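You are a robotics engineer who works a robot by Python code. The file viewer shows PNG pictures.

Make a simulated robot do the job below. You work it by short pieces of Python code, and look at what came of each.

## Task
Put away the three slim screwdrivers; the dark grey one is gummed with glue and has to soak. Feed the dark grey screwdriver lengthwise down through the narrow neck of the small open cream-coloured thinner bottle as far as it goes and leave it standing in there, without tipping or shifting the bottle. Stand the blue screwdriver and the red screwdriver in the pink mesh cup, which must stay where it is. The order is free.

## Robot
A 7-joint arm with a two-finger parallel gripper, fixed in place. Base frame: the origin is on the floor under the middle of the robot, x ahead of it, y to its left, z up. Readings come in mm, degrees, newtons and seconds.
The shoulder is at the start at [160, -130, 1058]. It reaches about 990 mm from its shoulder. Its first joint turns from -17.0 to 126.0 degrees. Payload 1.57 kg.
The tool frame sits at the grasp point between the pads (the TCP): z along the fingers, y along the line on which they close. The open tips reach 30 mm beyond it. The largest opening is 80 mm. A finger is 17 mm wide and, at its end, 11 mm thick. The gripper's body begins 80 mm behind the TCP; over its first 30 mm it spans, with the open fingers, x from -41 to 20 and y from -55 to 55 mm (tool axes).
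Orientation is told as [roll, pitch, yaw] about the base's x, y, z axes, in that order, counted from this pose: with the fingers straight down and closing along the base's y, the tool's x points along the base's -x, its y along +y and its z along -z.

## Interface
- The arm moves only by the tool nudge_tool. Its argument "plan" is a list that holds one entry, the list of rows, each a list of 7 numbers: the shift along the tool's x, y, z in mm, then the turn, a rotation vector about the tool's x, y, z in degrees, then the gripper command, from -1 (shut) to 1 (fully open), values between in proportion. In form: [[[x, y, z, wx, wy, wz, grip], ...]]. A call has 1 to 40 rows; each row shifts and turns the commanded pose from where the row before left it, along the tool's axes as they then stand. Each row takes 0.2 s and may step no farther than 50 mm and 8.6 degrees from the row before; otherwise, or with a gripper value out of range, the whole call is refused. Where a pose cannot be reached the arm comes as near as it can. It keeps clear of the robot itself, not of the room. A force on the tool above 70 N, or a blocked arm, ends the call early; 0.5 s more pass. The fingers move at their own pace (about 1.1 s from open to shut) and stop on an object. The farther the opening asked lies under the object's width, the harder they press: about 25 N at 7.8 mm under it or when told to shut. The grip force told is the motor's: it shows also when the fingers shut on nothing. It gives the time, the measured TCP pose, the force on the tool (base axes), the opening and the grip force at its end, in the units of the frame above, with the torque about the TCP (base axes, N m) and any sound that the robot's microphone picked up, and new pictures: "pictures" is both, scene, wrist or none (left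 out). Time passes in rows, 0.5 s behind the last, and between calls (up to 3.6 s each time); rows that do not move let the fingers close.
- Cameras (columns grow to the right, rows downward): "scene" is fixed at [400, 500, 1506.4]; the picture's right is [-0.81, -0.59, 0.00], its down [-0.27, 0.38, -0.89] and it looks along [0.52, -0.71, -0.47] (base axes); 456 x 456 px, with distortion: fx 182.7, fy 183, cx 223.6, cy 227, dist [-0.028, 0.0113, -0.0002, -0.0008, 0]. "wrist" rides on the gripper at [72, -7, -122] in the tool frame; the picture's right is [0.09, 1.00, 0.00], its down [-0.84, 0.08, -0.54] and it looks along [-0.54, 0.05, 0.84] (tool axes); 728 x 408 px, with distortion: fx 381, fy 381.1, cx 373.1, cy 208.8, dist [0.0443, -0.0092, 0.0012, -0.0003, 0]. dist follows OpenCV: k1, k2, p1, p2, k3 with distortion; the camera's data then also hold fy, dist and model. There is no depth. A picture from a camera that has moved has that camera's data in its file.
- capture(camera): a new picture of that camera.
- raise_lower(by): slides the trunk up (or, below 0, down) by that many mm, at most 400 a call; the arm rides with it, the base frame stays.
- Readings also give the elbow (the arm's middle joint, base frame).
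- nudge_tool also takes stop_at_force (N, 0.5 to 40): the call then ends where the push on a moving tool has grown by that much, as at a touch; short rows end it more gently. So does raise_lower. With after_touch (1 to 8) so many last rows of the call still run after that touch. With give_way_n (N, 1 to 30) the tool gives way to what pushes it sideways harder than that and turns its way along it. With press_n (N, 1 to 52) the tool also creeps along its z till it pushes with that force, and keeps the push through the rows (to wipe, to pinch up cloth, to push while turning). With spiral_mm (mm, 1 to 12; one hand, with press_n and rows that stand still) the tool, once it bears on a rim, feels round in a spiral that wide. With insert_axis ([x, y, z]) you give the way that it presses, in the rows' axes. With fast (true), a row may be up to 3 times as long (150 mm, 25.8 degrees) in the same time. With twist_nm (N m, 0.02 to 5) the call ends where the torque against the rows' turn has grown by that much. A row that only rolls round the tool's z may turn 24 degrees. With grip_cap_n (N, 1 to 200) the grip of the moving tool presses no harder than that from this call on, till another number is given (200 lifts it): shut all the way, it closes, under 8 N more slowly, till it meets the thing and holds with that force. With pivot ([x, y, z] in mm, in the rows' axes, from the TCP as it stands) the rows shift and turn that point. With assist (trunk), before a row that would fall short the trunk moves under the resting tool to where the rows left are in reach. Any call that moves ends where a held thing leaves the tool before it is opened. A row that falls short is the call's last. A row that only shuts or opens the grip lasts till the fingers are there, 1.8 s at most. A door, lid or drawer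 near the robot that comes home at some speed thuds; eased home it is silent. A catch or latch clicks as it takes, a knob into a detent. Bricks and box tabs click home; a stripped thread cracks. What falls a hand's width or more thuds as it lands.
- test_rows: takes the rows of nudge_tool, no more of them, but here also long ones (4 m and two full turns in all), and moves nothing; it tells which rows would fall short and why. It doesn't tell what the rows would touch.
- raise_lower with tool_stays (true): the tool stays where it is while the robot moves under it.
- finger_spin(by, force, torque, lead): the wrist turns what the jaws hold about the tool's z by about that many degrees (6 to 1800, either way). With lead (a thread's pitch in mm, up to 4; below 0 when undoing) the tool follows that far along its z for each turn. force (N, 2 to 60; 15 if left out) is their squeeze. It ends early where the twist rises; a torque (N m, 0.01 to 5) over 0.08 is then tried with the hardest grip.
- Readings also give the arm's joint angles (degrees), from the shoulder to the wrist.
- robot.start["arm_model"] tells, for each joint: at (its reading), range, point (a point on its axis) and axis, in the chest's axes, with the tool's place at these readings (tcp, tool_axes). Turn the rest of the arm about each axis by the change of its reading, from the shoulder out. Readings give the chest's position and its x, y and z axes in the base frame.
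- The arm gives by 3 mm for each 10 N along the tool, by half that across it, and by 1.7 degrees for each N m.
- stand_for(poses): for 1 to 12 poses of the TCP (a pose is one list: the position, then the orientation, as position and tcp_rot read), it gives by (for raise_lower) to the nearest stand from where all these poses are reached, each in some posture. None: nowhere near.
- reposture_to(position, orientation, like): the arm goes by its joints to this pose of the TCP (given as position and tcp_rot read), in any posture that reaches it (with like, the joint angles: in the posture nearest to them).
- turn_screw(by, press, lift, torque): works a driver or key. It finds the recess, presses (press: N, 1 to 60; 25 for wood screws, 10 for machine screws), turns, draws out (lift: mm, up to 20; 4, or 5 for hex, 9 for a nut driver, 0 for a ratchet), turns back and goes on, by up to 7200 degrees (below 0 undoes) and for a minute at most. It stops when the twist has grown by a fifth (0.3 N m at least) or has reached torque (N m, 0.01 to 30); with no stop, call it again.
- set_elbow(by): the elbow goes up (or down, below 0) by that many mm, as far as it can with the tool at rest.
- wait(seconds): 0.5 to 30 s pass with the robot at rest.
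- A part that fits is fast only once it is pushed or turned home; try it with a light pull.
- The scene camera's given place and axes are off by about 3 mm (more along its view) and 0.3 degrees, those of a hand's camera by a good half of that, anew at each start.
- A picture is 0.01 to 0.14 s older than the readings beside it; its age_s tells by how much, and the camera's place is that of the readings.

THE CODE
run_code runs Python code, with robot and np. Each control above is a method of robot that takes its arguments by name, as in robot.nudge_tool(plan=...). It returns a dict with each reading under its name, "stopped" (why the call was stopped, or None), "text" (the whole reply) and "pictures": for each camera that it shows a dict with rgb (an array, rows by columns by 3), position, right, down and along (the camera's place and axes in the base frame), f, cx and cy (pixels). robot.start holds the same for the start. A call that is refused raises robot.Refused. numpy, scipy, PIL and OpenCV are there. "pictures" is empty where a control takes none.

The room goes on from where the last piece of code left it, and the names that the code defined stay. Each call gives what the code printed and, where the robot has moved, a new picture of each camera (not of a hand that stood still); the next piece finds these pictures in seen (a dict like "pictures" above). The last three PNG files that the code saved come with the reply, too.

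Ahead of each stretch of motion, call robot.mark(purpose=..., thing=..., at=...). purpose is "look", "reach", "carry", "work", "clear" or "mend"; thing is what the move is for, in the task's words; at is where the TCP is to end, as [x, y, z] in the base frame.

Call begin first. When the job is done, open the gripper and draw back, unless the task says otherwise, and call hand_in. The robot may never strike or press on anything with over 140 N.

Request:
begin()

```text
The code runs in /workdir/runs/start0.
time_s: 0.0
position: [434.3, -21.3, 1320.0]
tcp_rot: [0.0, 0.0, 0.0]
force: [0.2, 0.9, 0.2]
wrist_torque: [0.02, 0.02, 0.01]
gripper_width: 79.8
grasp_force: 0.0
joint angles: [2.5, -14.2, 17.5, 95.4, 4.3, 98.1, 15.1]
elbow: [96.6, -114.7, 1458.5]
trunk travel left (down, up): [-633.0, 157.0]
chest position: [160.8, -0.4, 1057.7]
chest axes: [[1.0, -0.0002, -0.0003], [0.0002, 1.0, -0.0003], [0.0003, 0.0003, 1.0]]
at 0 s; pictures: scene, wrist
```

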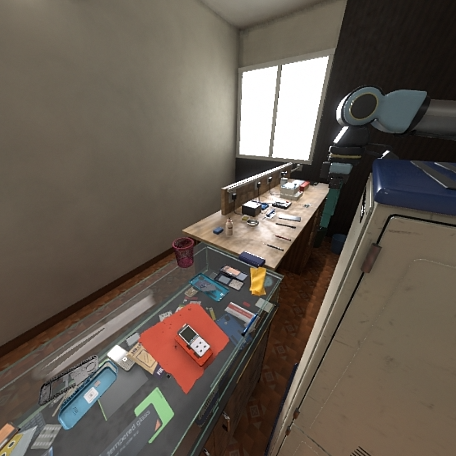

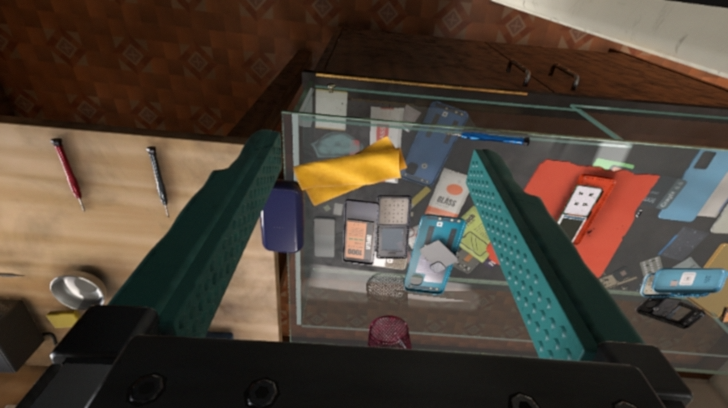

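```python
import cv2, json
from PIL import Image
s=robot.start
print(s.keys())
print(s['arm_model'])
for k,p in s['pictures'].items():
    print(k,{a:b for a,b in p.items() if a!='rgb'})
P0=s['pictures']
def save(img,name,box=None,z=1):
    im=Image.fromarray(img)
    if box: im=im.crop(box)
    im=im.resize((int(im.width*z),int(im.height*z)),Image.LANCZOS)
    im.save(name)
save(P0['scene']['rgb'],'a.png',(160,150,340,340),6)
save(P0['wrist']['rgb'],'b.png',None,2)
save(P0['scene']['rgb'],'c.png',None,2.5)
```

```text
dict_keys(['stopped', 'text', 'time_s', 'position', 'tcp_rot', 'force', 'wrist_torque', 'gripper_width', 'grasp_force', 'joint angles', 'elbow', 'trunk travel left (down, up)', 'chest position', 'chest axes', 'pictures', 'arm_model'])
{'at': [2.49, -14.19, 17.53, 95.43, 4.29, 98.11, 15.14], 'range': [[-15.0, 124.0], [-18.0, 155.0], [-147.0, 147.0], [2.0, 147.0], [-164.0, 164.0], [-115.0, 115.0], [-172.0, 172.0]], 'point': [[-0.2, -130.3, -99.6], [-0.3, -130.3, 0.4], [-29.9, -129.0, 117.5], [-62.5, -115.9, 400.0], [40.7, -85.0, 454.7], [272.8, -22.2, 489.0], [272.8, -22.2, 419.0]], 'axis': [[0.0003, 0.0003, -1.0], [0.0434, 0.9991, 0.0003], [-0.2452, 0.0104, 0.9694], [-0.2503, 0.9654, -0.0736], [0.9556, 0.2586, 0.1412], [-0.2612, 0.9653, 0.0003], [0.0001, 0.0004, -1.0]], 'slides': [False, False, False, False, False, False, False], 'tcp': [272.8, -22.1, 264.0], 'tool_axes': [[-1.0, -0.0001, -0.0001], [-0.0001, 1.0, 0.0004], [0.0001, 0.0004, -1.0]]}
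scene {'position': array([ 400. ,  500. , 1506.4]), 'right': array([-0.8073, -0.5901,  0.    ]), 'down': array([-0.2744,  0.3754, -0.8853]), 'along': array([ 0.5224, -0.7147, -0.465 ]), 'f': 182.7, 'cx': 223.6, 'cy': 227.0, 'fy': 183.0, 'dist': array([-0.028 ,  0.0113, -0.0002, -0.0008,  0.    ]), 'model': 'radial', 'age_s': 0.077}
wrist {'position': array([ 361.8,  -28.3, 1442.6]), 'right': array([-9.210e-02,  9.958e-01,  6.000e-04]), 'down': array([0.8359, 0.077 , 0.5433]), 'along': array([ 0.5409,  0.0505, -0.8395]), 'f': 381.0, 'cx': 373.1, 'cy': 208.8, 'fy': 381.1, 'dist': array([ 0.0443, -0.0092,  0.0012, -0.0003,  0.    ]), 'model': 'radial', 'age_s': 0.036}
at 0 s; pictures: a.png, b.png, c.png
```

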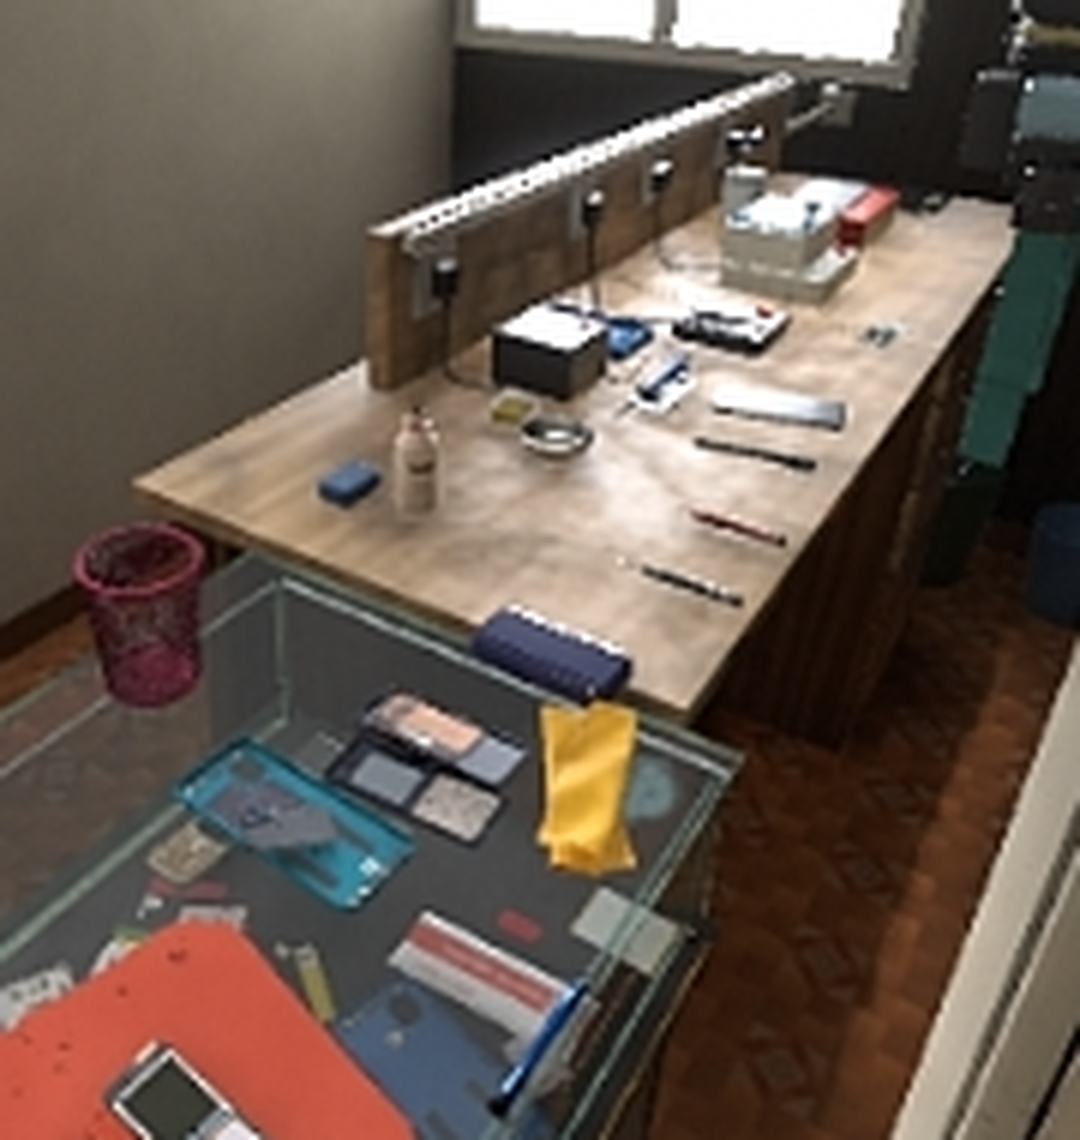

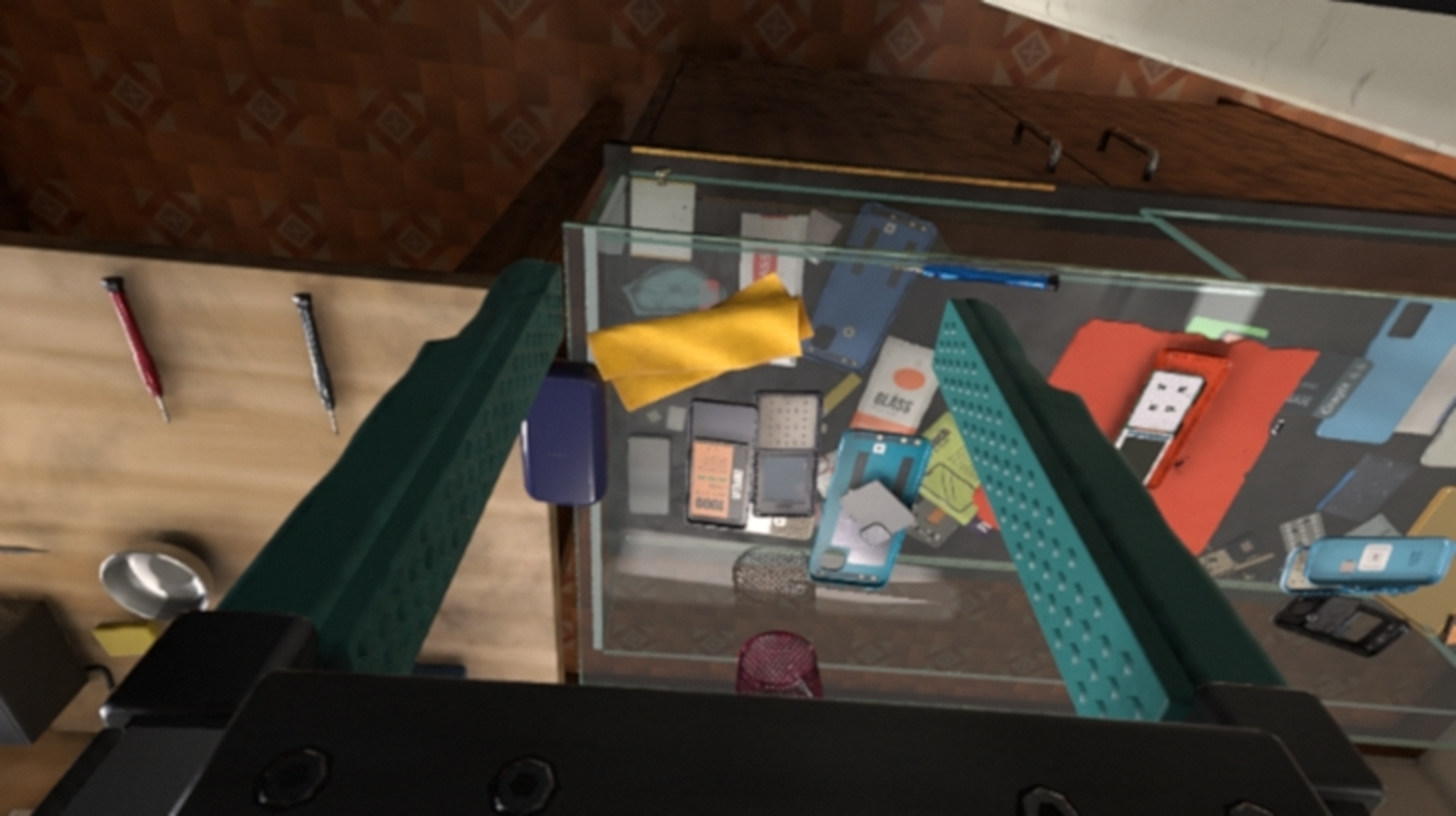

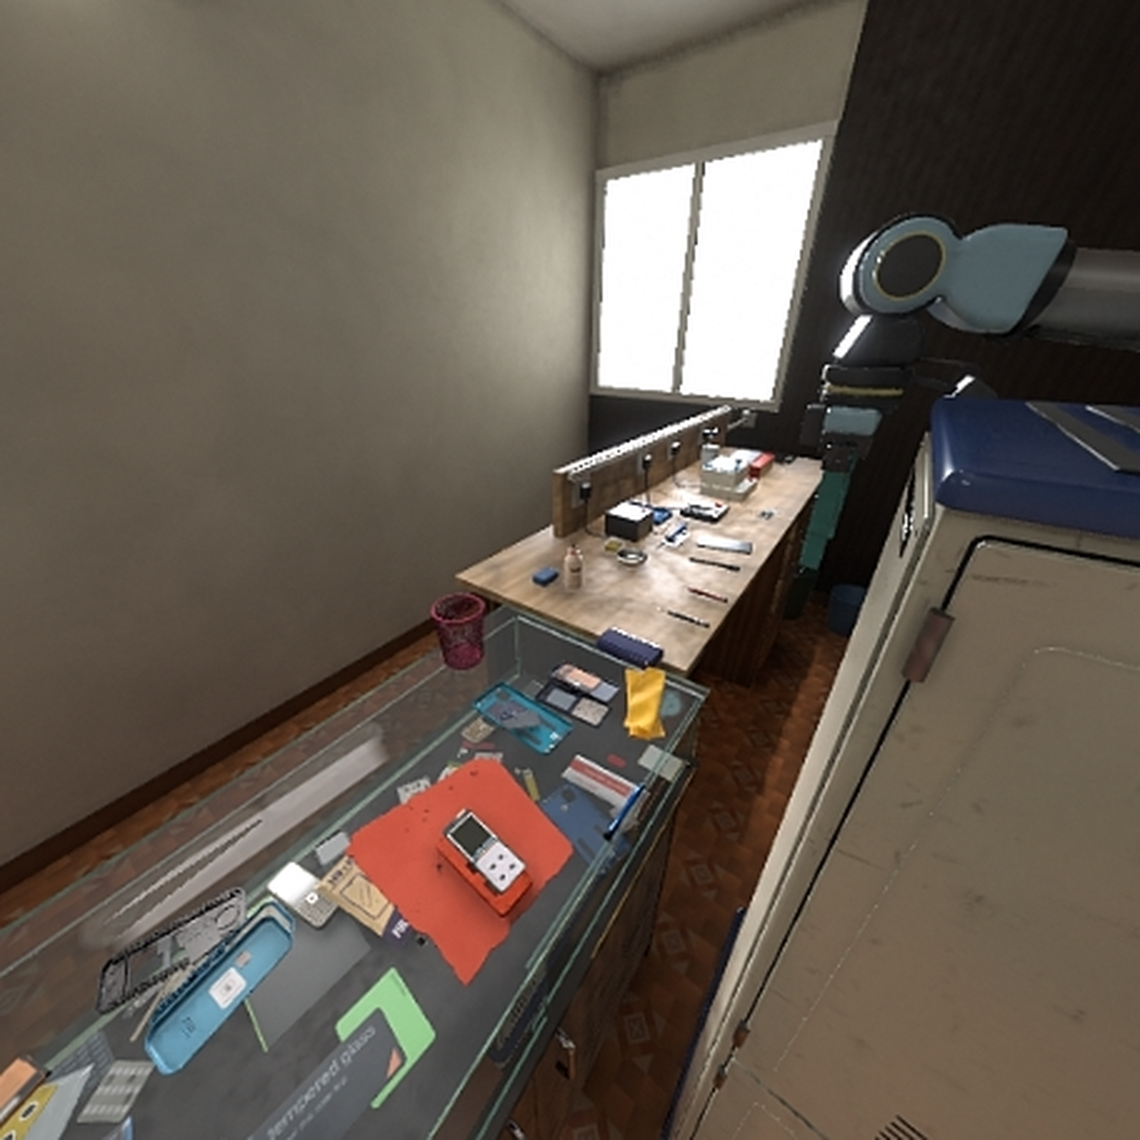

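```python
from scipy.spatial.transform import Rotation as Rot
from scipy.optimize import least_squares
np.set_printoptions(precision=2,suppress=True,linewidth=150)
def K(p): return np.array([[p['f'],0,p['cx']],[0,p['fy'],p['cy']],[0,0,1.]])
def RC(p): return np.array([p['right'],p['down'],p['along']]).T
def ray(p,u,v):
    n=cv2.undistortPointsIter(np.array([[[u,v]]],float),K(p),np.array(p['dist']),None,None,(3,100,1e-9))[0,0]
    d=RC(p)@np.array([n[0],n[1],1]); return np.array(p['position'],float),d/np.linalg.norm(d)
def proj(p,X):
    X=np.atleast_2d(X).astype(float); c=(X-p['position'])@RC(p)
    return cv2.projectPoints(c,np.zeros(3),np.zeros(3),K(p),np.array(p['dist']))[0][:,0]
def onz(p,u,v,z):
    o,d=ray(p,u,v); return o+d*(z-o[2])/d[2]
def tri(*obs):
    A=np.zeros((3,3));b=np.zeros(3);rs=[ray(*o) for o in obs]
    for o,d in rs:
        M=np.eye(3)-np.outer(d,d);A+=M;b+=M@o
    X=np.linalg.solve(A,b)
    return X,[round(float(np.linalg.norm(np.cross(X-o,d))),1) for o,d in rs]
def avg(cam,n=6):
    ps=[robot.capture(camera=cam)['pictures'][cam] for i in range(n)]
    p=dict(ps[-1]); p['rgb']=np.mean([q['rgb'].astype(float) for q in ps],0).round().astype(np.uint8); 
    return p
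def zoom(p,name,box,z,pts=None,step=10,gamma=1):
    img=p['rgb'] if isinstance(p,dict) else p
    x0,y0,x1,y1=box
    im=cv2.resize(img[y0:y1,x0:x1],None,fx=z,fy=z,interpolation=cv2.INTER_CUBIC)
    if gamma!=1: im=(255*(im/255.)**gamma).astype(np.uint8)
    im=np.ascontiguousarray(im)
    for x in range((x0//step+1)*step,x1,step):
        X=int((x-x0+.5)*z); cv2.line(im,(X,0),(X,8),(255,255,0),1); cv2.putText(im,str(x),(X-12,20),0,.4,(255,255,0),1)
    for y in range((y0//step+1)*step,y1,step):
        Y=int((y-y0+.5)*z); cv2.line(im,(0,Y),(8,Y),(255,255,0),1); cv2.putText(im,str(y),(10,Y+4),0,.4,(255,255,0),1)
    if pts is not None:
        for u,v in pts:
            if abs(u)<5000 and abs(v)<5000: cv2.circle(im,(int((u-x0+.5)*z),int((v-y0+.5)*z)),2,(0,255,0),-1)
    Image.fromarray(im).save(name)
S0=avg('scene',8);W0=avg('wrist',4)
zoom(S0,'a.png',(205,200,305,280),11)
zoom(W0,'b.png',(30,120,200,230),7)
zoom(W0,'c.png',(420,110,550,170),9)
```

```text
at 0 s; pictures: a.png, b.png, c.png
```

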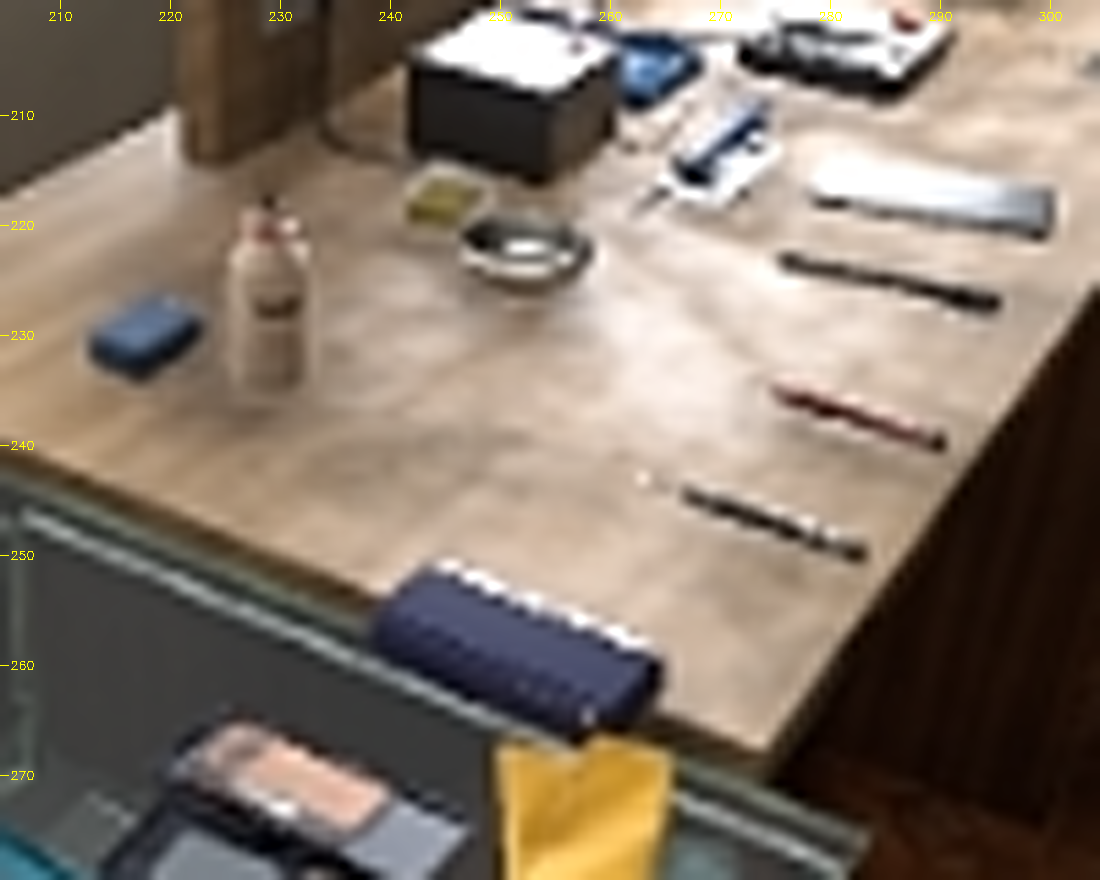

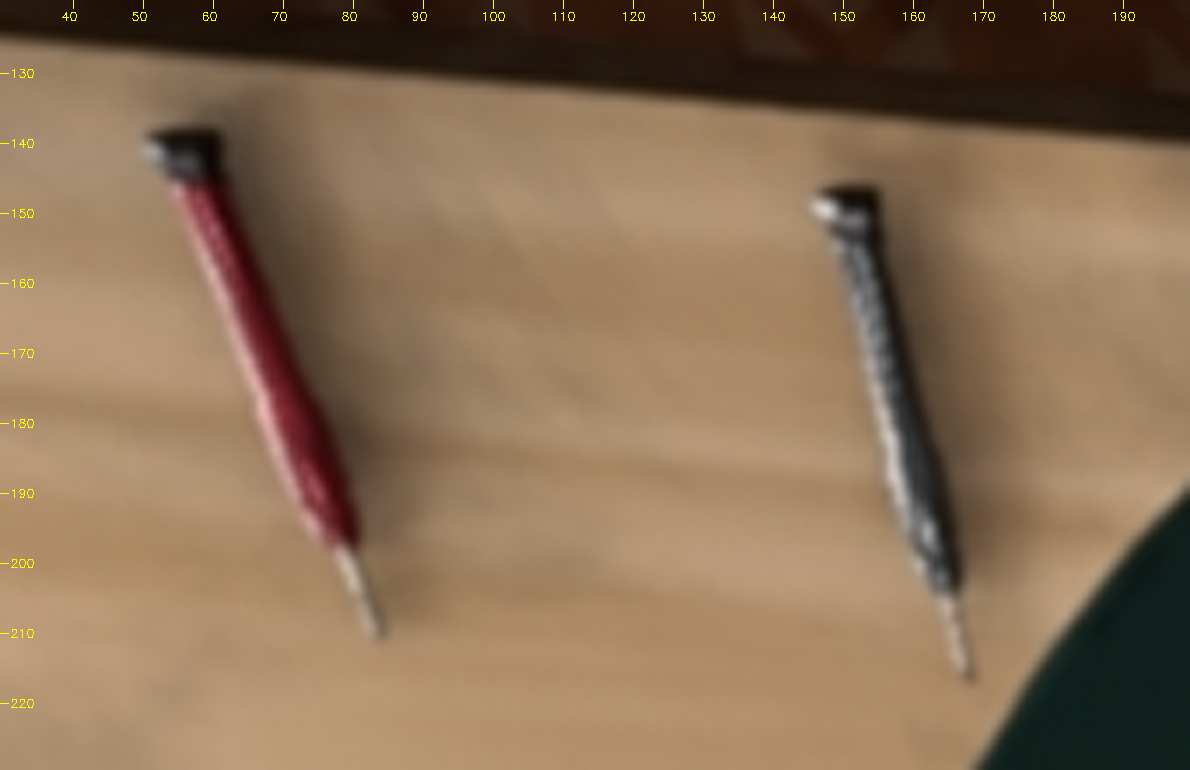

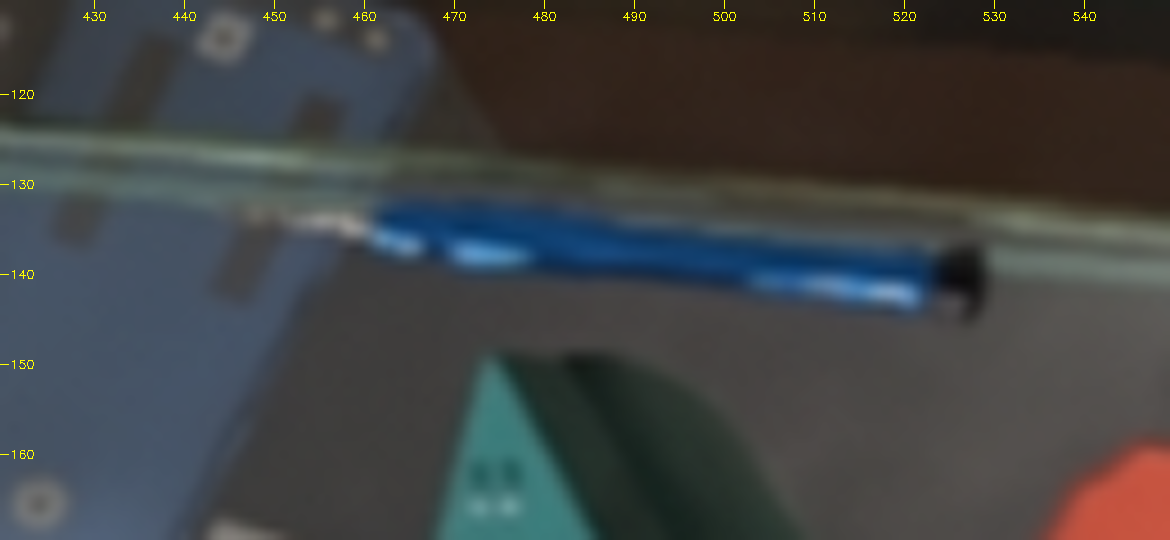

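```python
zoom(S0,'a.png',(225,295,285,350),16,step=5)
zoom(S0,'b.png',(160,225,210,280),16,step=5)
zoom(W0,'c.png',(350,300,430,360),12)
print('red cap',tri((S0,290,239.7),(W0,55.5,141)))
print('red nose',tri((S0,274.8,234.8),(W0,78,197.5)))
print('grey cap',tri((S0,282.7,249.8),(W0,150.3,149)))
print('grey nose',tri((S0,266.5,244.3),(W0,164.5,204)))
print('blue cap',tri((S0,243,334.5),(W0,526.5,141)))
print('blue nose',tri((S0,256.5,314),(W0,461,134.5)))
print('glass corner',tri((S0,283.5,275.3),(W0,282,111.5)))
```

```text
red cap (array([ 609.26, -427.23,  962.93]), [5.6, 5.6])
red nose (array([ 699.99, -429.83,  960.77]), [7.0, 7.0])
grey cap (array([ 608.51, -308.48,  962.11]), [4.7, 4.7])
grey nose (array([ 699.25, -309.74,  959.42]), [5.4, 5.4])
blue cap (array([547.5 , 195.23, 962.13]), [2.5, 2.5])
blue nose (array([547.12, 106.64, 960.49]), [2.9, 2.9])
glass corner (array([ 539.2 , -130.81,  959.33]), [4.0, 4.0])
at 0 s; pictures: a.png, b.png, c.png
```

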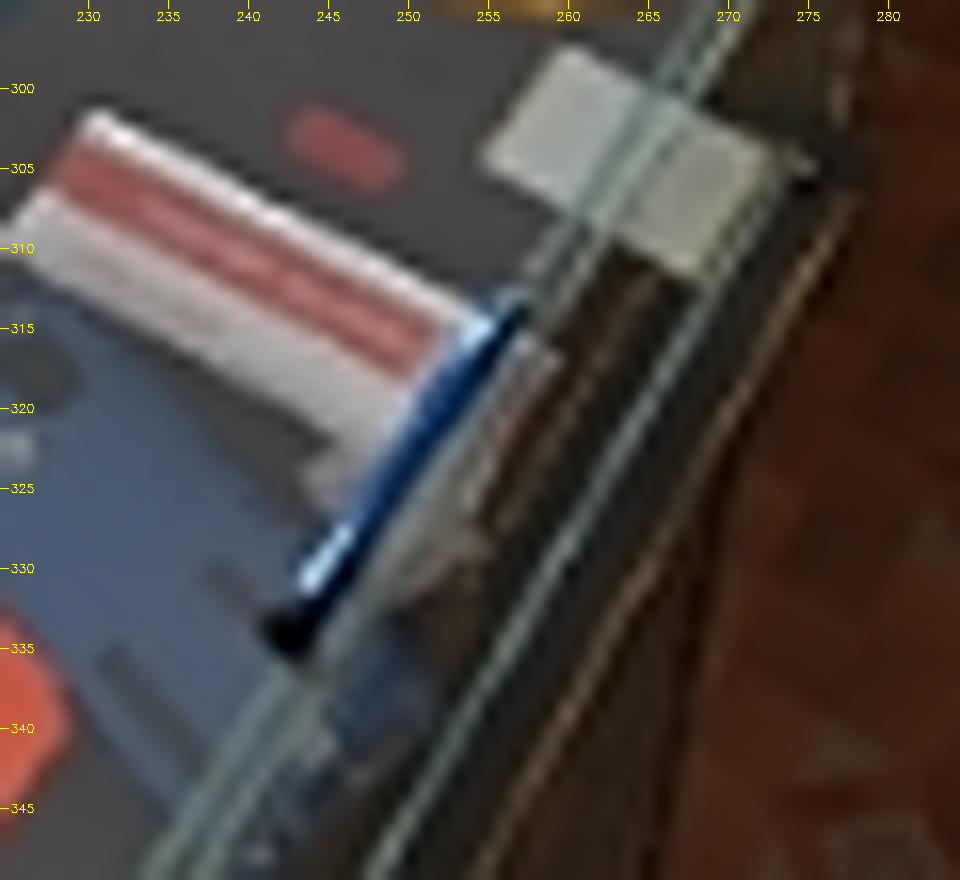

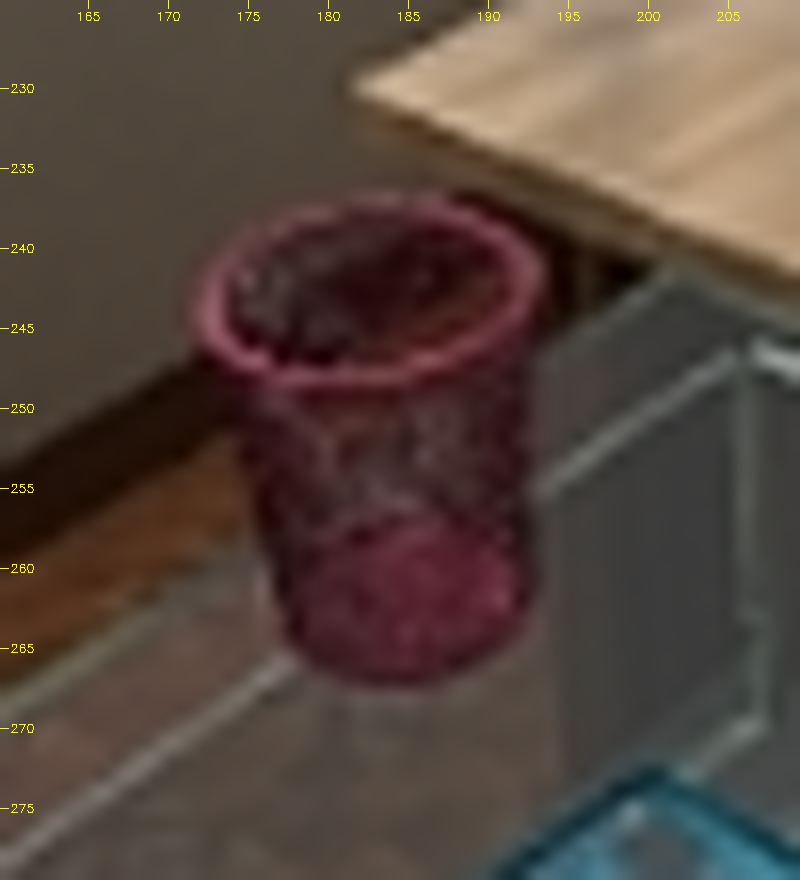

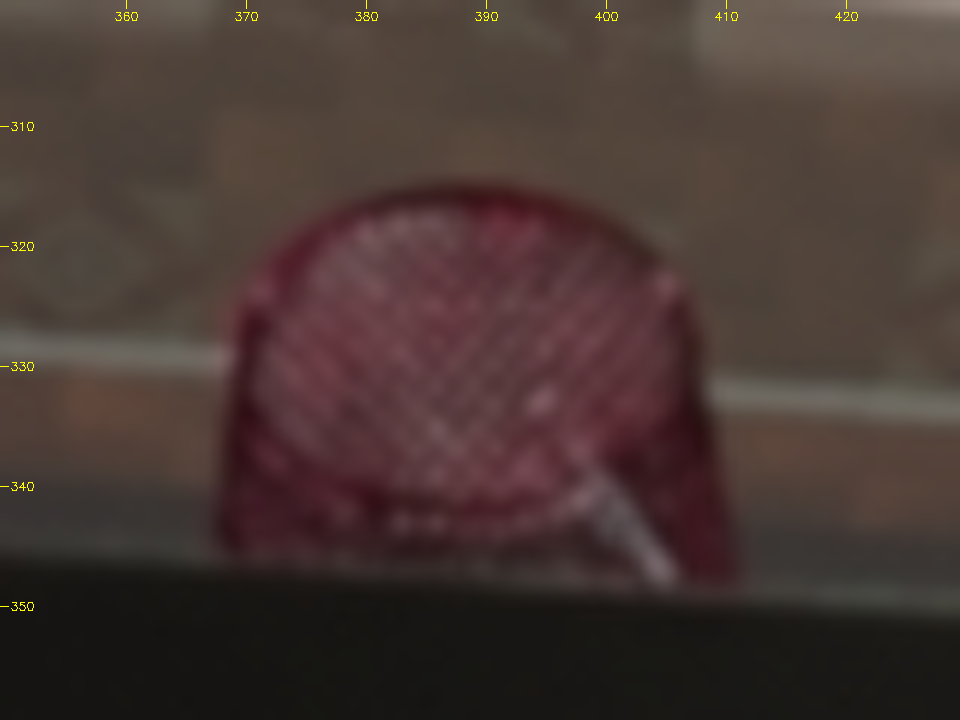

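```python
print('cup bottom',tri((S0,185,262),(W0,388.5,330)))
for z in (950,955,960):
    print(z,'cup',onz(S0,185,262,z),onz(W0,388.5,330,z),'bottle base',onz(S0,229.3,233.5,z),'eraser',onz(S0,217.8,231,z))
    print('   red',onz(W0,55,139.5,z+6),onz(W0,84,210.5,z+4),'grey',onz(W0,150,147.5,z+6),onz(W0,168,216.5,z+4),'blue',onz(W0,528.5,141,z+6),onz(W0,446,133,z+4))
def atxy(p,u,v,xy):
    o,d=ray(p,u,v); t=np.dot(np.array(xy)-o[:2],d[:2])/np.dot(d[:2],d[:2]); return o+d*t
b=onz(S0,229.3,233.5,955)
print('bottle top',atxy(S0,228.7,218.5,b[:2]),atxy(S0,228.7,220,b[:2]),atxy(S0,225.3,226,b[:2]),atxy(S0,233,226,b[:2]))
c=onz(S0,185,262,955)
print('cup top',atxy(S0,182.6,242.7,c[:2]),atxy(S0,171.7,244,c[:2]),atxy(S0,193.5,241.3,c[:2]))
print(proj(W0,b))
print('dish',tri((S0,252.3,222.5),(W0,78,290)))
print('board', onz(S0,224,214.5,955), onz(S0,281,176,955))
print('box',onz(S0,253.5,216,955),onz(S0,242,213,955),onz(S0,260,211.5,955))
zoom(S0,'a.png',(215,208,245,242),28,step=5)
zoom(S0,'b.png',(300,70,456,260),6,step=10,gamma=.6)
zoom(W0,'c.png',(0,240,300,408),4,step=20,gamma=.7)
```

```text
cup bottom (array([948.7 ,  55.11, 958.12]), [3.4, 3.4])
950 cup [961.65  45.98 950.  ] [953.22  56.5  950.  ] bottle base [ 946.33 -306.7   950.  ] eraser [1022.66 -290.07  950.  ]
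   red [ 604.42 -429.9   956.  ] [ 718.88 -429.68  954.  ] grey [ 604.09 -310.07  956.  ] [ 719.07 -309.69  954.  ] blue [546.92 200.63 956.  ] [546.18  87.9  954.  ]
955 cup [956.6   50.06 955.  ] [947.21  55.64 955.  ] bottle base [ 941.42 -299.45  955.  ] eraser [1017.06 -282.97  955.  ]
   red [ 601.92 -425.77  961.  ] [ 715.22 -425.57  959.  ] grey [ 601.6  -307.17  961.  ] [ 715.41 -306.81  959.  ] blue [545.02 198.28 961.  ] [544.29  86.71 959.  ]
960 cup [951.56  54.14 960.  ] [941.21  54.77 960.  ] bottle base [ 936.51 -292.2   960.  ] eraser [1011.47 -275.87  960.  ]
   red [ 599.43 -421.65  966.  ] [ 711.57 -421.46  964.  ] grey [ 599.11 -304.28  966.  ] [ 711.75 -303.93  964.  ] blue [543.12 195.92 966.  ] [542.41  85.52 964.  ]
bottle top [ 945.5  -296.65 1055.32] [ 945.4  -296.72 1045.67] [ 961.38 -285.17 1006.14] [ 923.58 -310.97 1006.91]
cup top [ 956.58   50.04 1063.66] [ 983.84   88.73 1066.53] [ 923.53   14.41 1065.26]
[[196.92 317.09]]
dish (array([ 878.51, -478.21,  970.76]), [5.7, 5.7])
board [1135.21 -510.92  955.  ] [ 1274.41 -2056.16   955.  ]
box [ 944.56 -616.88  955.  ] [1041.36 -614.51  955.  ] [ 943.83 -722.31  955.  ]
at 0 s; pictures: a.png, b.png, c.png
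```

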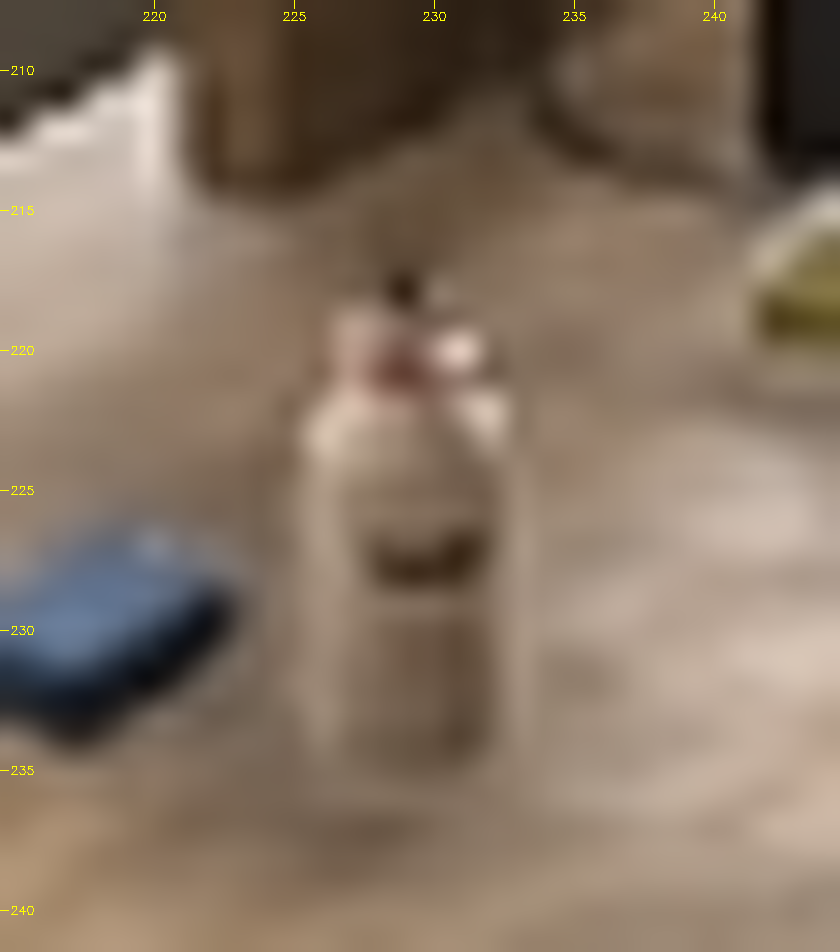

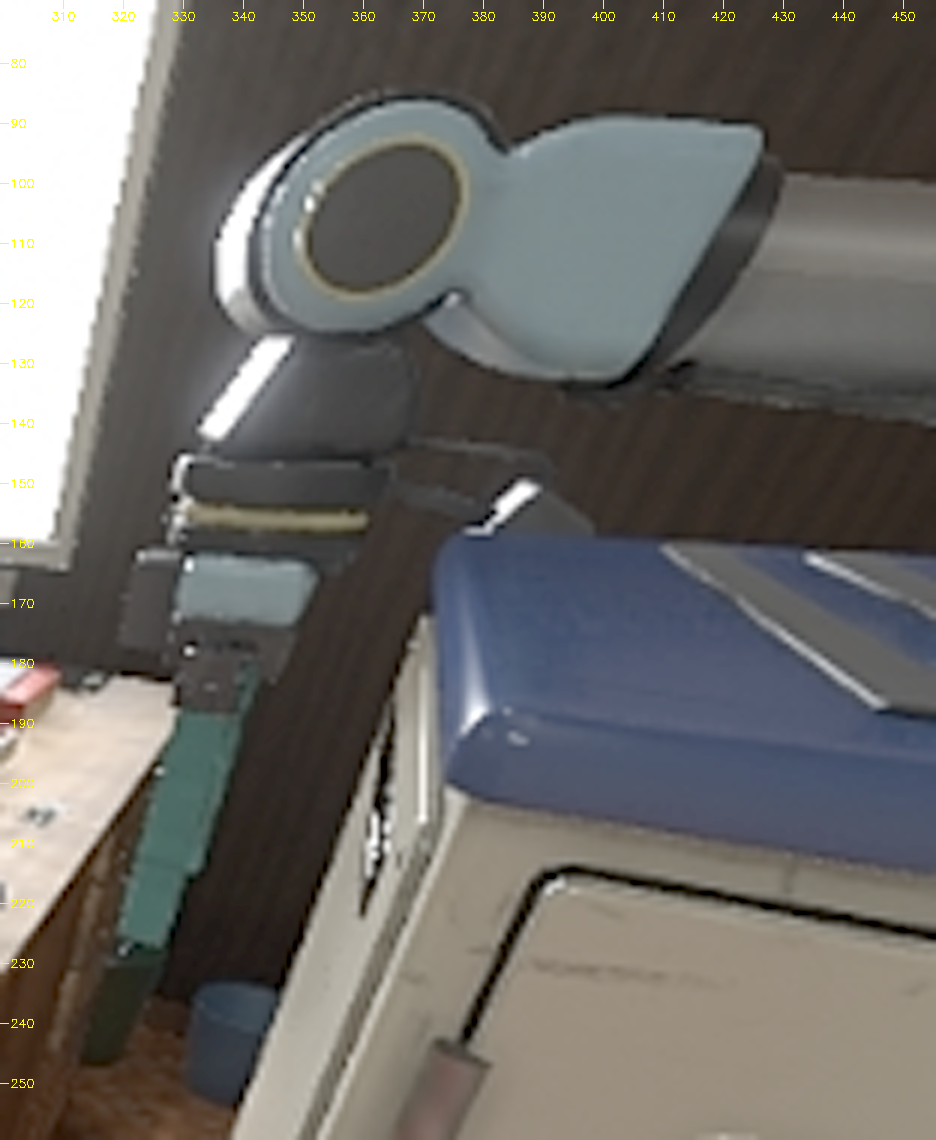

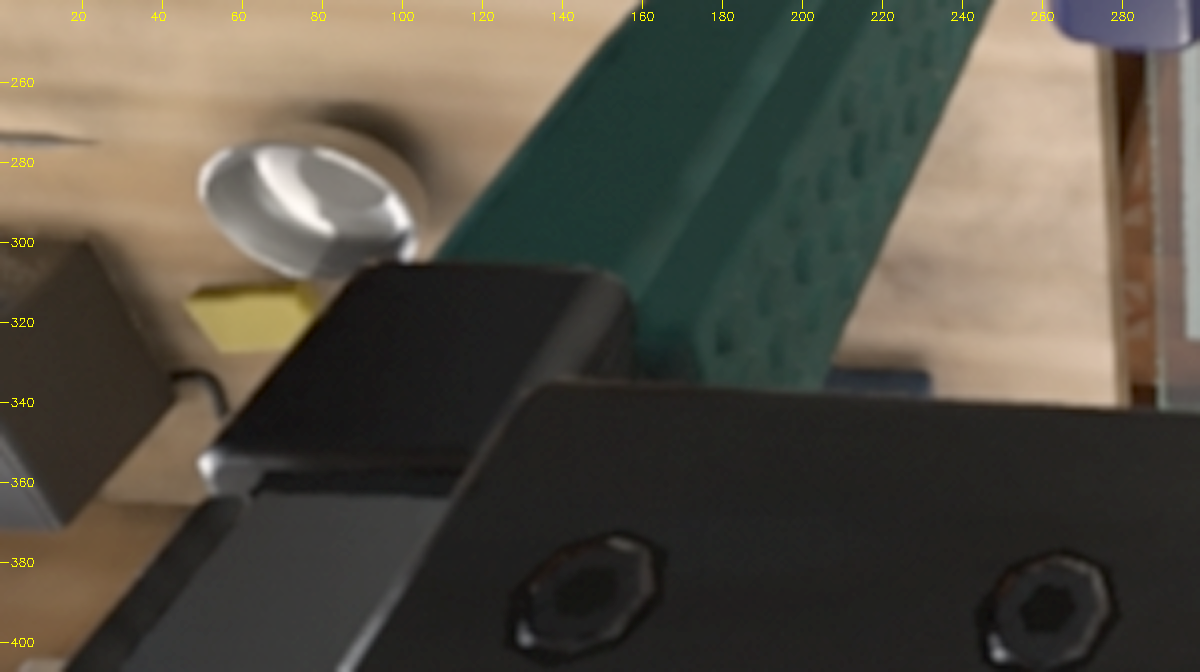

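```python
from scipy.spatial.transform import Slerp, RotationSpline
from scipy.interpolate import CubicSpline, PchipInterpolator
R0=np.diag([-1.,1,-1])
def rpy2R(r): return Rot.from_euler('xyz',r,degrees=True).as_matrix()@R0
def R2rpy(R): return Rot.from_matrix(R@R0).as_euler('xyz',degrees=True)
def unit(v): v=np.array(v,float); return v/np.linalg.norm(v)
def rv(ax,deg): return Rot.from_rotvec(unit(ax)*np.radians(deg)).as_matrix()
AM=s['arm_model']; QR=np.array(AM['range'])
def fk(q,chest=(160.8,-0.4,1057.7),allp=False):
    R=np.eye(3);t=np.zeros(3);pts=[]
    for i in range(7):
        p=np.array(AM['point'][i]); pts.append(R@p+t+chest)
        Ri=rv(AM['axis'][i],q[i]-AM['at'][i]); t=R@(p-Ri@p)+t; R=R@Ri
    P=R@np.array(AM['tcp'])+t+chest; RR=R@np.array(AM['tool_axes']).T
    RR=Rot.from_matrix(RR).as_matrix()
    return (P,RR,np.array(pts)) if allp else (P,RR)
def ik(P,R,q0,chest=(160.8,-0.4,1057.7),w=0.02):
    def f(q):
        p,r=fk(q,chest); return np.r_[p-P,np.degrees(Rot.from_matrix(r@R.T).as_rotvec())*4,w*(q-q0)]
    o=least_squares(f,np.clip(q0,QR[:,0]+.1,QR[:,1]-.1),bounds=(QR[:,0],QR[:,1]))
    return o.x,np.linalg.norm(o.fun[:6])
def graspR(d,a):
    # d: horizontal direction to the tip; a: lean of the fingers from vertical toward the tip; camera on the tip side/up
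    d=unit([d[0],d[1],0]);a=np.radians(a);Z=np.array([0,0,1.])
    z=d*np.sin(a)-Z*np.cos(a); x=d*np.cos(a)+Z*np.sin(a)
    return np.array([x,np.cross(z,x),z]).T
def placeR(az,b):
    return rv([0,0,1],az)@rv([0,1,0],-b)@R0
def rows_from(poses,P,R,grips):
    rows=[]
    for (p,r),g in zip(poses,grips):
        rows.append([*map(float,R.T@(p-P)),*map(float,np.degrees(Rot.from_matrix(R.T@r).as_rotvec())),float(g)]); P,R=p,r
    return rows
def path(wps,vs=38,va=7.5,ease=True,nmin=2):
    Ps=np.array([w[0] for w in wps],float); Rs=Rot.from_matrix([w[1] for w in wps])
    d=[max(np.linalg.norm(Ps[i+1]-Ps[i])/vs,np.degrees((Rs[i].inv()*Rs[i+1]).magnitude())/va,1e-3) for i in range(len(wps)-1)]
    T=np.r_[0,np.cumsum(d)]
    fp=PchipInterpolator(T,Ps); fr=RotationSpline(T,Rs) if len(wps)>2 else Slerp(T,Rs)
    tt=np.linspace(0,T[-1],400); pp=fp(tt); rr=fr(tt)
    ds=np.maximum(np.linalg.norm(np.diff(pp,axis=0),axis=1)/vs,np.degrees((rr[:-1].inv()*rr[1:]).magnitude())/va)+1e-9
    S=np.r_[0,np.cumsum(ds)]
    n=nmin
    while True:
        w=np.ones(n)
        if ease:
            w=np.minimum(1,np.minimum(np.arange(n)+.8,n-np.arange(n)-.4)/2.5)
        if S[-1]/w.sum()*w.max()<=1 and (S[-1]<=w.sum()*1.0): break
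        n+=1
    ss=np.cumsum(w)/w.sum()*S[-1]; t=np.clip(np.interp(ss,S,tt),0,T[-1])
    return [(fp(x),fr(x).as_matrix()) for x in t]
q0=np.array(s['joint angles'])
cur={'P':np.array(s['position'],float),'R':rpy2R(s['tcp_rot']),'g':1.0,'r':s}
def simq(poses,q,chest=(160.8,-0.4,1057.7),every=3):
    for i,(p,r) in enumerate(poses):
        q,e=ik(p,r,q,chest)
        if i%every==0 or i==len(poses)-1: print(i,p.round(0),q.round(0),round(e,1),'elbow',fk(q,chest,True)[2][3].round(0))
    return q
for a in (0,25,40):
    R=graspR([0,-1],a); P=np.array([546,178,960])-R[:,2]*26
    ps=path([(cur['P'],cur['R']),(P+[0,0,100],R),(P,R)])
    print(a,len(ps)); simq(ps,q0,every=100)
    print(robot.test_rows(plan=[rows_from(ps,cur['P'],cur['R'],[0]*len(ps))])['text'])
```

```text
0 18
0 [ 439.  -12. 1319.] [  2. -13.  19.  95.   4.  97.  15.] 0.0 elbow [ 106. -117. 1459.]
17 [546. 178. 986.] [-14.  26.  32. 107. -17.  52. -36.] 0.0 elbow [ 359.  -60. 1404.]
would fall short: row 7 (row 7: the arm would meet the robot's body; short by 21.0 mm and 7.0 degrees; another posture of the arm reaches the last pose; with assist the robot looks for a place from which the rows are in reach)
25 18
0 [ 439.  -12. 1319.] [  2. -13.  19.  95.   4.  98.  15.] 0.0 elbow [ 109. -117. 1459.]
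17 [546. 189. 984.] [-15.  43.  49.  93. -43.  85. -13.] 0.0 elbow [ 438.  -26. 1334.]
would fall short: row 6 (row 6: the arm would meet the robot's body; short by 13.0 mm and 4.0 degrees; another posture of the arm reaches the last pose; with assist the robot looks for a place from which the rows are in reach)
40 19
0 [ 439.  -12. 1319.] [  2. -13.  19.  94.   4.  98.  15.] 0.0 elbow [ 110. -117. 1459.]
18 [546. 195. 980.] [-15.  60.  65.  85. -58. 111.  -3.] 0.0 elbow [ 496.   -4. 1245.]
would fall short: row 10, 11, 12 (row 10: the arm would meet the robot's body; short by 21.0 mm and 7.0 degrees; another posture of the arm reaches the last pose; with assist the robot looks for a place from which the rows are in reach)
at 0 s; pictures: scene, wrist
```

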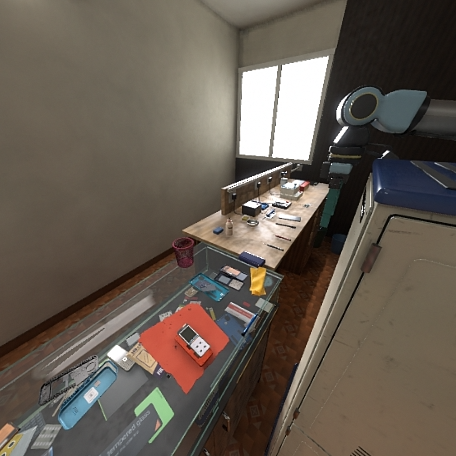

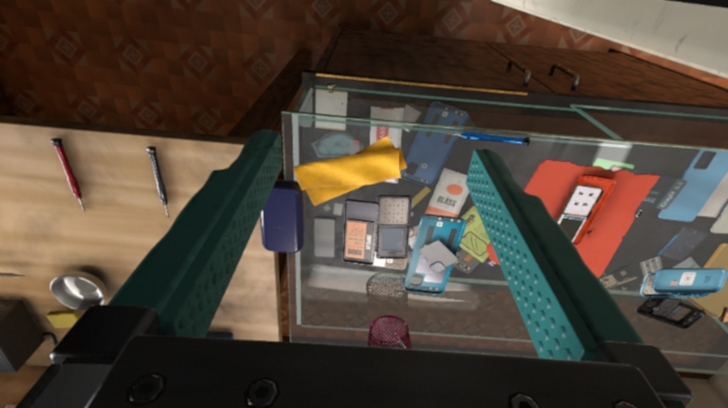

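```python
def test(ps,P=None,R=None):
    P=cur['P'] if P is None else P; R=cur['R'] if R is None else R
    if len(ps)>40:
        idx=np.unique(np.linspace(0,len(ps)-1,40).round().astype(int)); ps=[ps[i] for i in idx]
    return robot.test_rows(plan=[rows_from(ps,P,R,[0]*len(ps))])['text']
for a in (0,15,25,35):
    R=graspR([0,-1],a); P=np.array([546,178,960])-R[:,2]*26
    print(a,robot.stand_for(poses=[[*map(float,P),*map(float,R2rpy(R))]])['text'])
    for via in ([560,40,1200],[620,40,1180]):
        Rm=Slerp([0,1],Rot.from_matrix([cur['R'],R]))(.55).as_matrix()
        ps=path([(cur['P'],cur['R']),(np.array(via),Rm),(P+[0,0,70],R),(P,R)])
        print(a,via,len(ps),test(ps))
```

```text
0 by: 0.0
0 [560, 40, 1200] 17 every row is in reach
0 [620, 40, 1180] 18 every row is in reach
15 by: 0.0
15 [560, 40, 1200] 17 every row is in reach
15 [620, 40, 1180] 18 every row is in reach
25 by: 0.0
25 [560, 40, 1200] 18 every row is in reach
25 [620, 40, 1180] 18 every row is in reach
35 by: 0.0
35 [560, 40, 1200] 18 every row is in reach
35 [620, 40, 1180] 19 every row is in reach
at 0 s; pictures: scene, wrist
```

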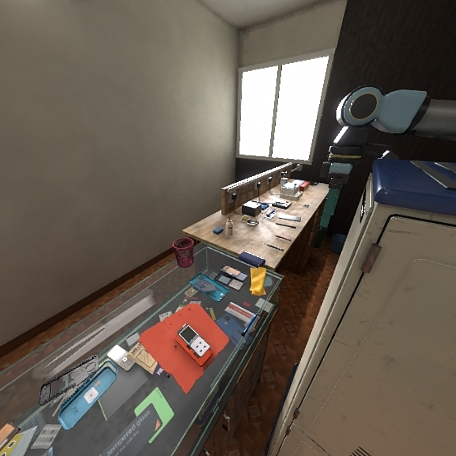

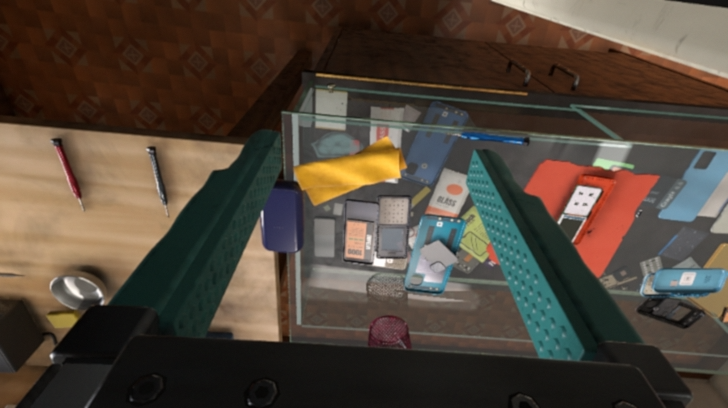

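```python
LOG=[]
def g_of(w): return w/40.-1
def show(r):
    print('stopped',r['stopped'],'| t',r['time_s'],'P',r['position'],'rot',r['tcp_rot'],'F',r['force'],'T',r['wrist_torque'],'w',r['gripper_width'],'gf',r['grasp_force'])
    print('   q',r['joint angles'],'chest',r['chest position'],{k:v for k,v in r.items() if k not in s.keys()})
def go(ps,g=None,gfrac=1.0,**kw):
    g=cur['g'] if g is None else g
    n=len(ps); m=max(1,int(n*gfrac)); gs=[cur['g']+(g-cur['g'])*min(1,(i+1)/m) for i in range(n)]
    rows=rows_from(ps,cur['P'],cur['R'],gs)
    for i in range(0,n,40):
        r=robot.nudge_tool(plan=[rows[i:i+40]],**kw)
        if r['stopped']: break
    cur['r']=r;cur['g']=g
    Pm=np.array(r['position']);Rm=rpy2R(r['tcp_rot'])
    if r['stopped'] or np.linalg.norm(Pm-ps[-1][0])>5:
        cur['P'],cur['R']=Pm,Rm; print(r['text'])
    else: cur['P'],cur['R']=np.array(ps[-1][0]),ps[-1][1]
    show(r); print('   err',(Pm-ps[-1][0]).round(1),np.degrees(Rot.from_matrix(Rm@ps[-1][1].T).as_rotvec()).round(2))
    return r
def here(): return (cur['P'].copy(),cur['R'].copy())
def meas(): return np.array(cur['r']['position']),rpy2R(cur['r']['tcp_rot'])
def snap(n=4):
    rs=[robot.capture(camera='wrist') for i in range(n)]
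    ps=[r['pictures']['wrist'] for r in rs]
    p=dict(ps[-1]); p['rgb']=np.mean([q['rgb'].astype(float) for q in ps],0).round().astype(np.uint8)
    r=rs[-1] if 'position' in rs[-1] else cur['r']
    p['P']=np.array(r['position']);p['R']=rpy2R(r['tcp_rot']); LOG.append(p); return p
def slerp(A,B,t): return Slerp([0,1],Rot.from_matrix([A,B]))(t).as_matrix()
Rb=graspR([0,-1],30); Pb=np.array([546,180,960])-Rb[:,2]*26
ps=path([here(),(np.array([560,40,1200]),slerp(cur['R'],Rb,.55)),(Pb+[0,0,60],Rb)])
print(test(ps))
robot.mark(purpose='reach',thing='blue screwdriver',at=[*map(float,Pb)])
r=go(ps,g_of(36))
W1=snap();print(W1['P'],W1['position'])
zoom(W1,'a.png',(0,0,728,408),2,step=50,pts=proj(W1,[[545,198.3,961],[544.3,86.7,959]]))
```

```text
every row is in reach
stopped None | t 4.3 P [543.5, 191.7, 1043.6] rot [-0.3, 30.0, 89.7] F [0.7, -0.3, -0.3] T [0.02, -0.01, 0.01] w 35.8 gf 0.2
   q [-12.3, 45.6, 60.2, 87.0, -46.9, 100.7, -11.0] chest [161.7, 0.4, 1058.1] {"joints allow a turn about the tool's z of": [180.0, -170.0]}
   err [-2.5 -1.3  1.1] [-0.   -0.26 -0.15]
[ 543.5  191.7 1043.6] [ 549.5  189.  1185.2]
at 4 s; pictures: scene, wrist, a.png
```

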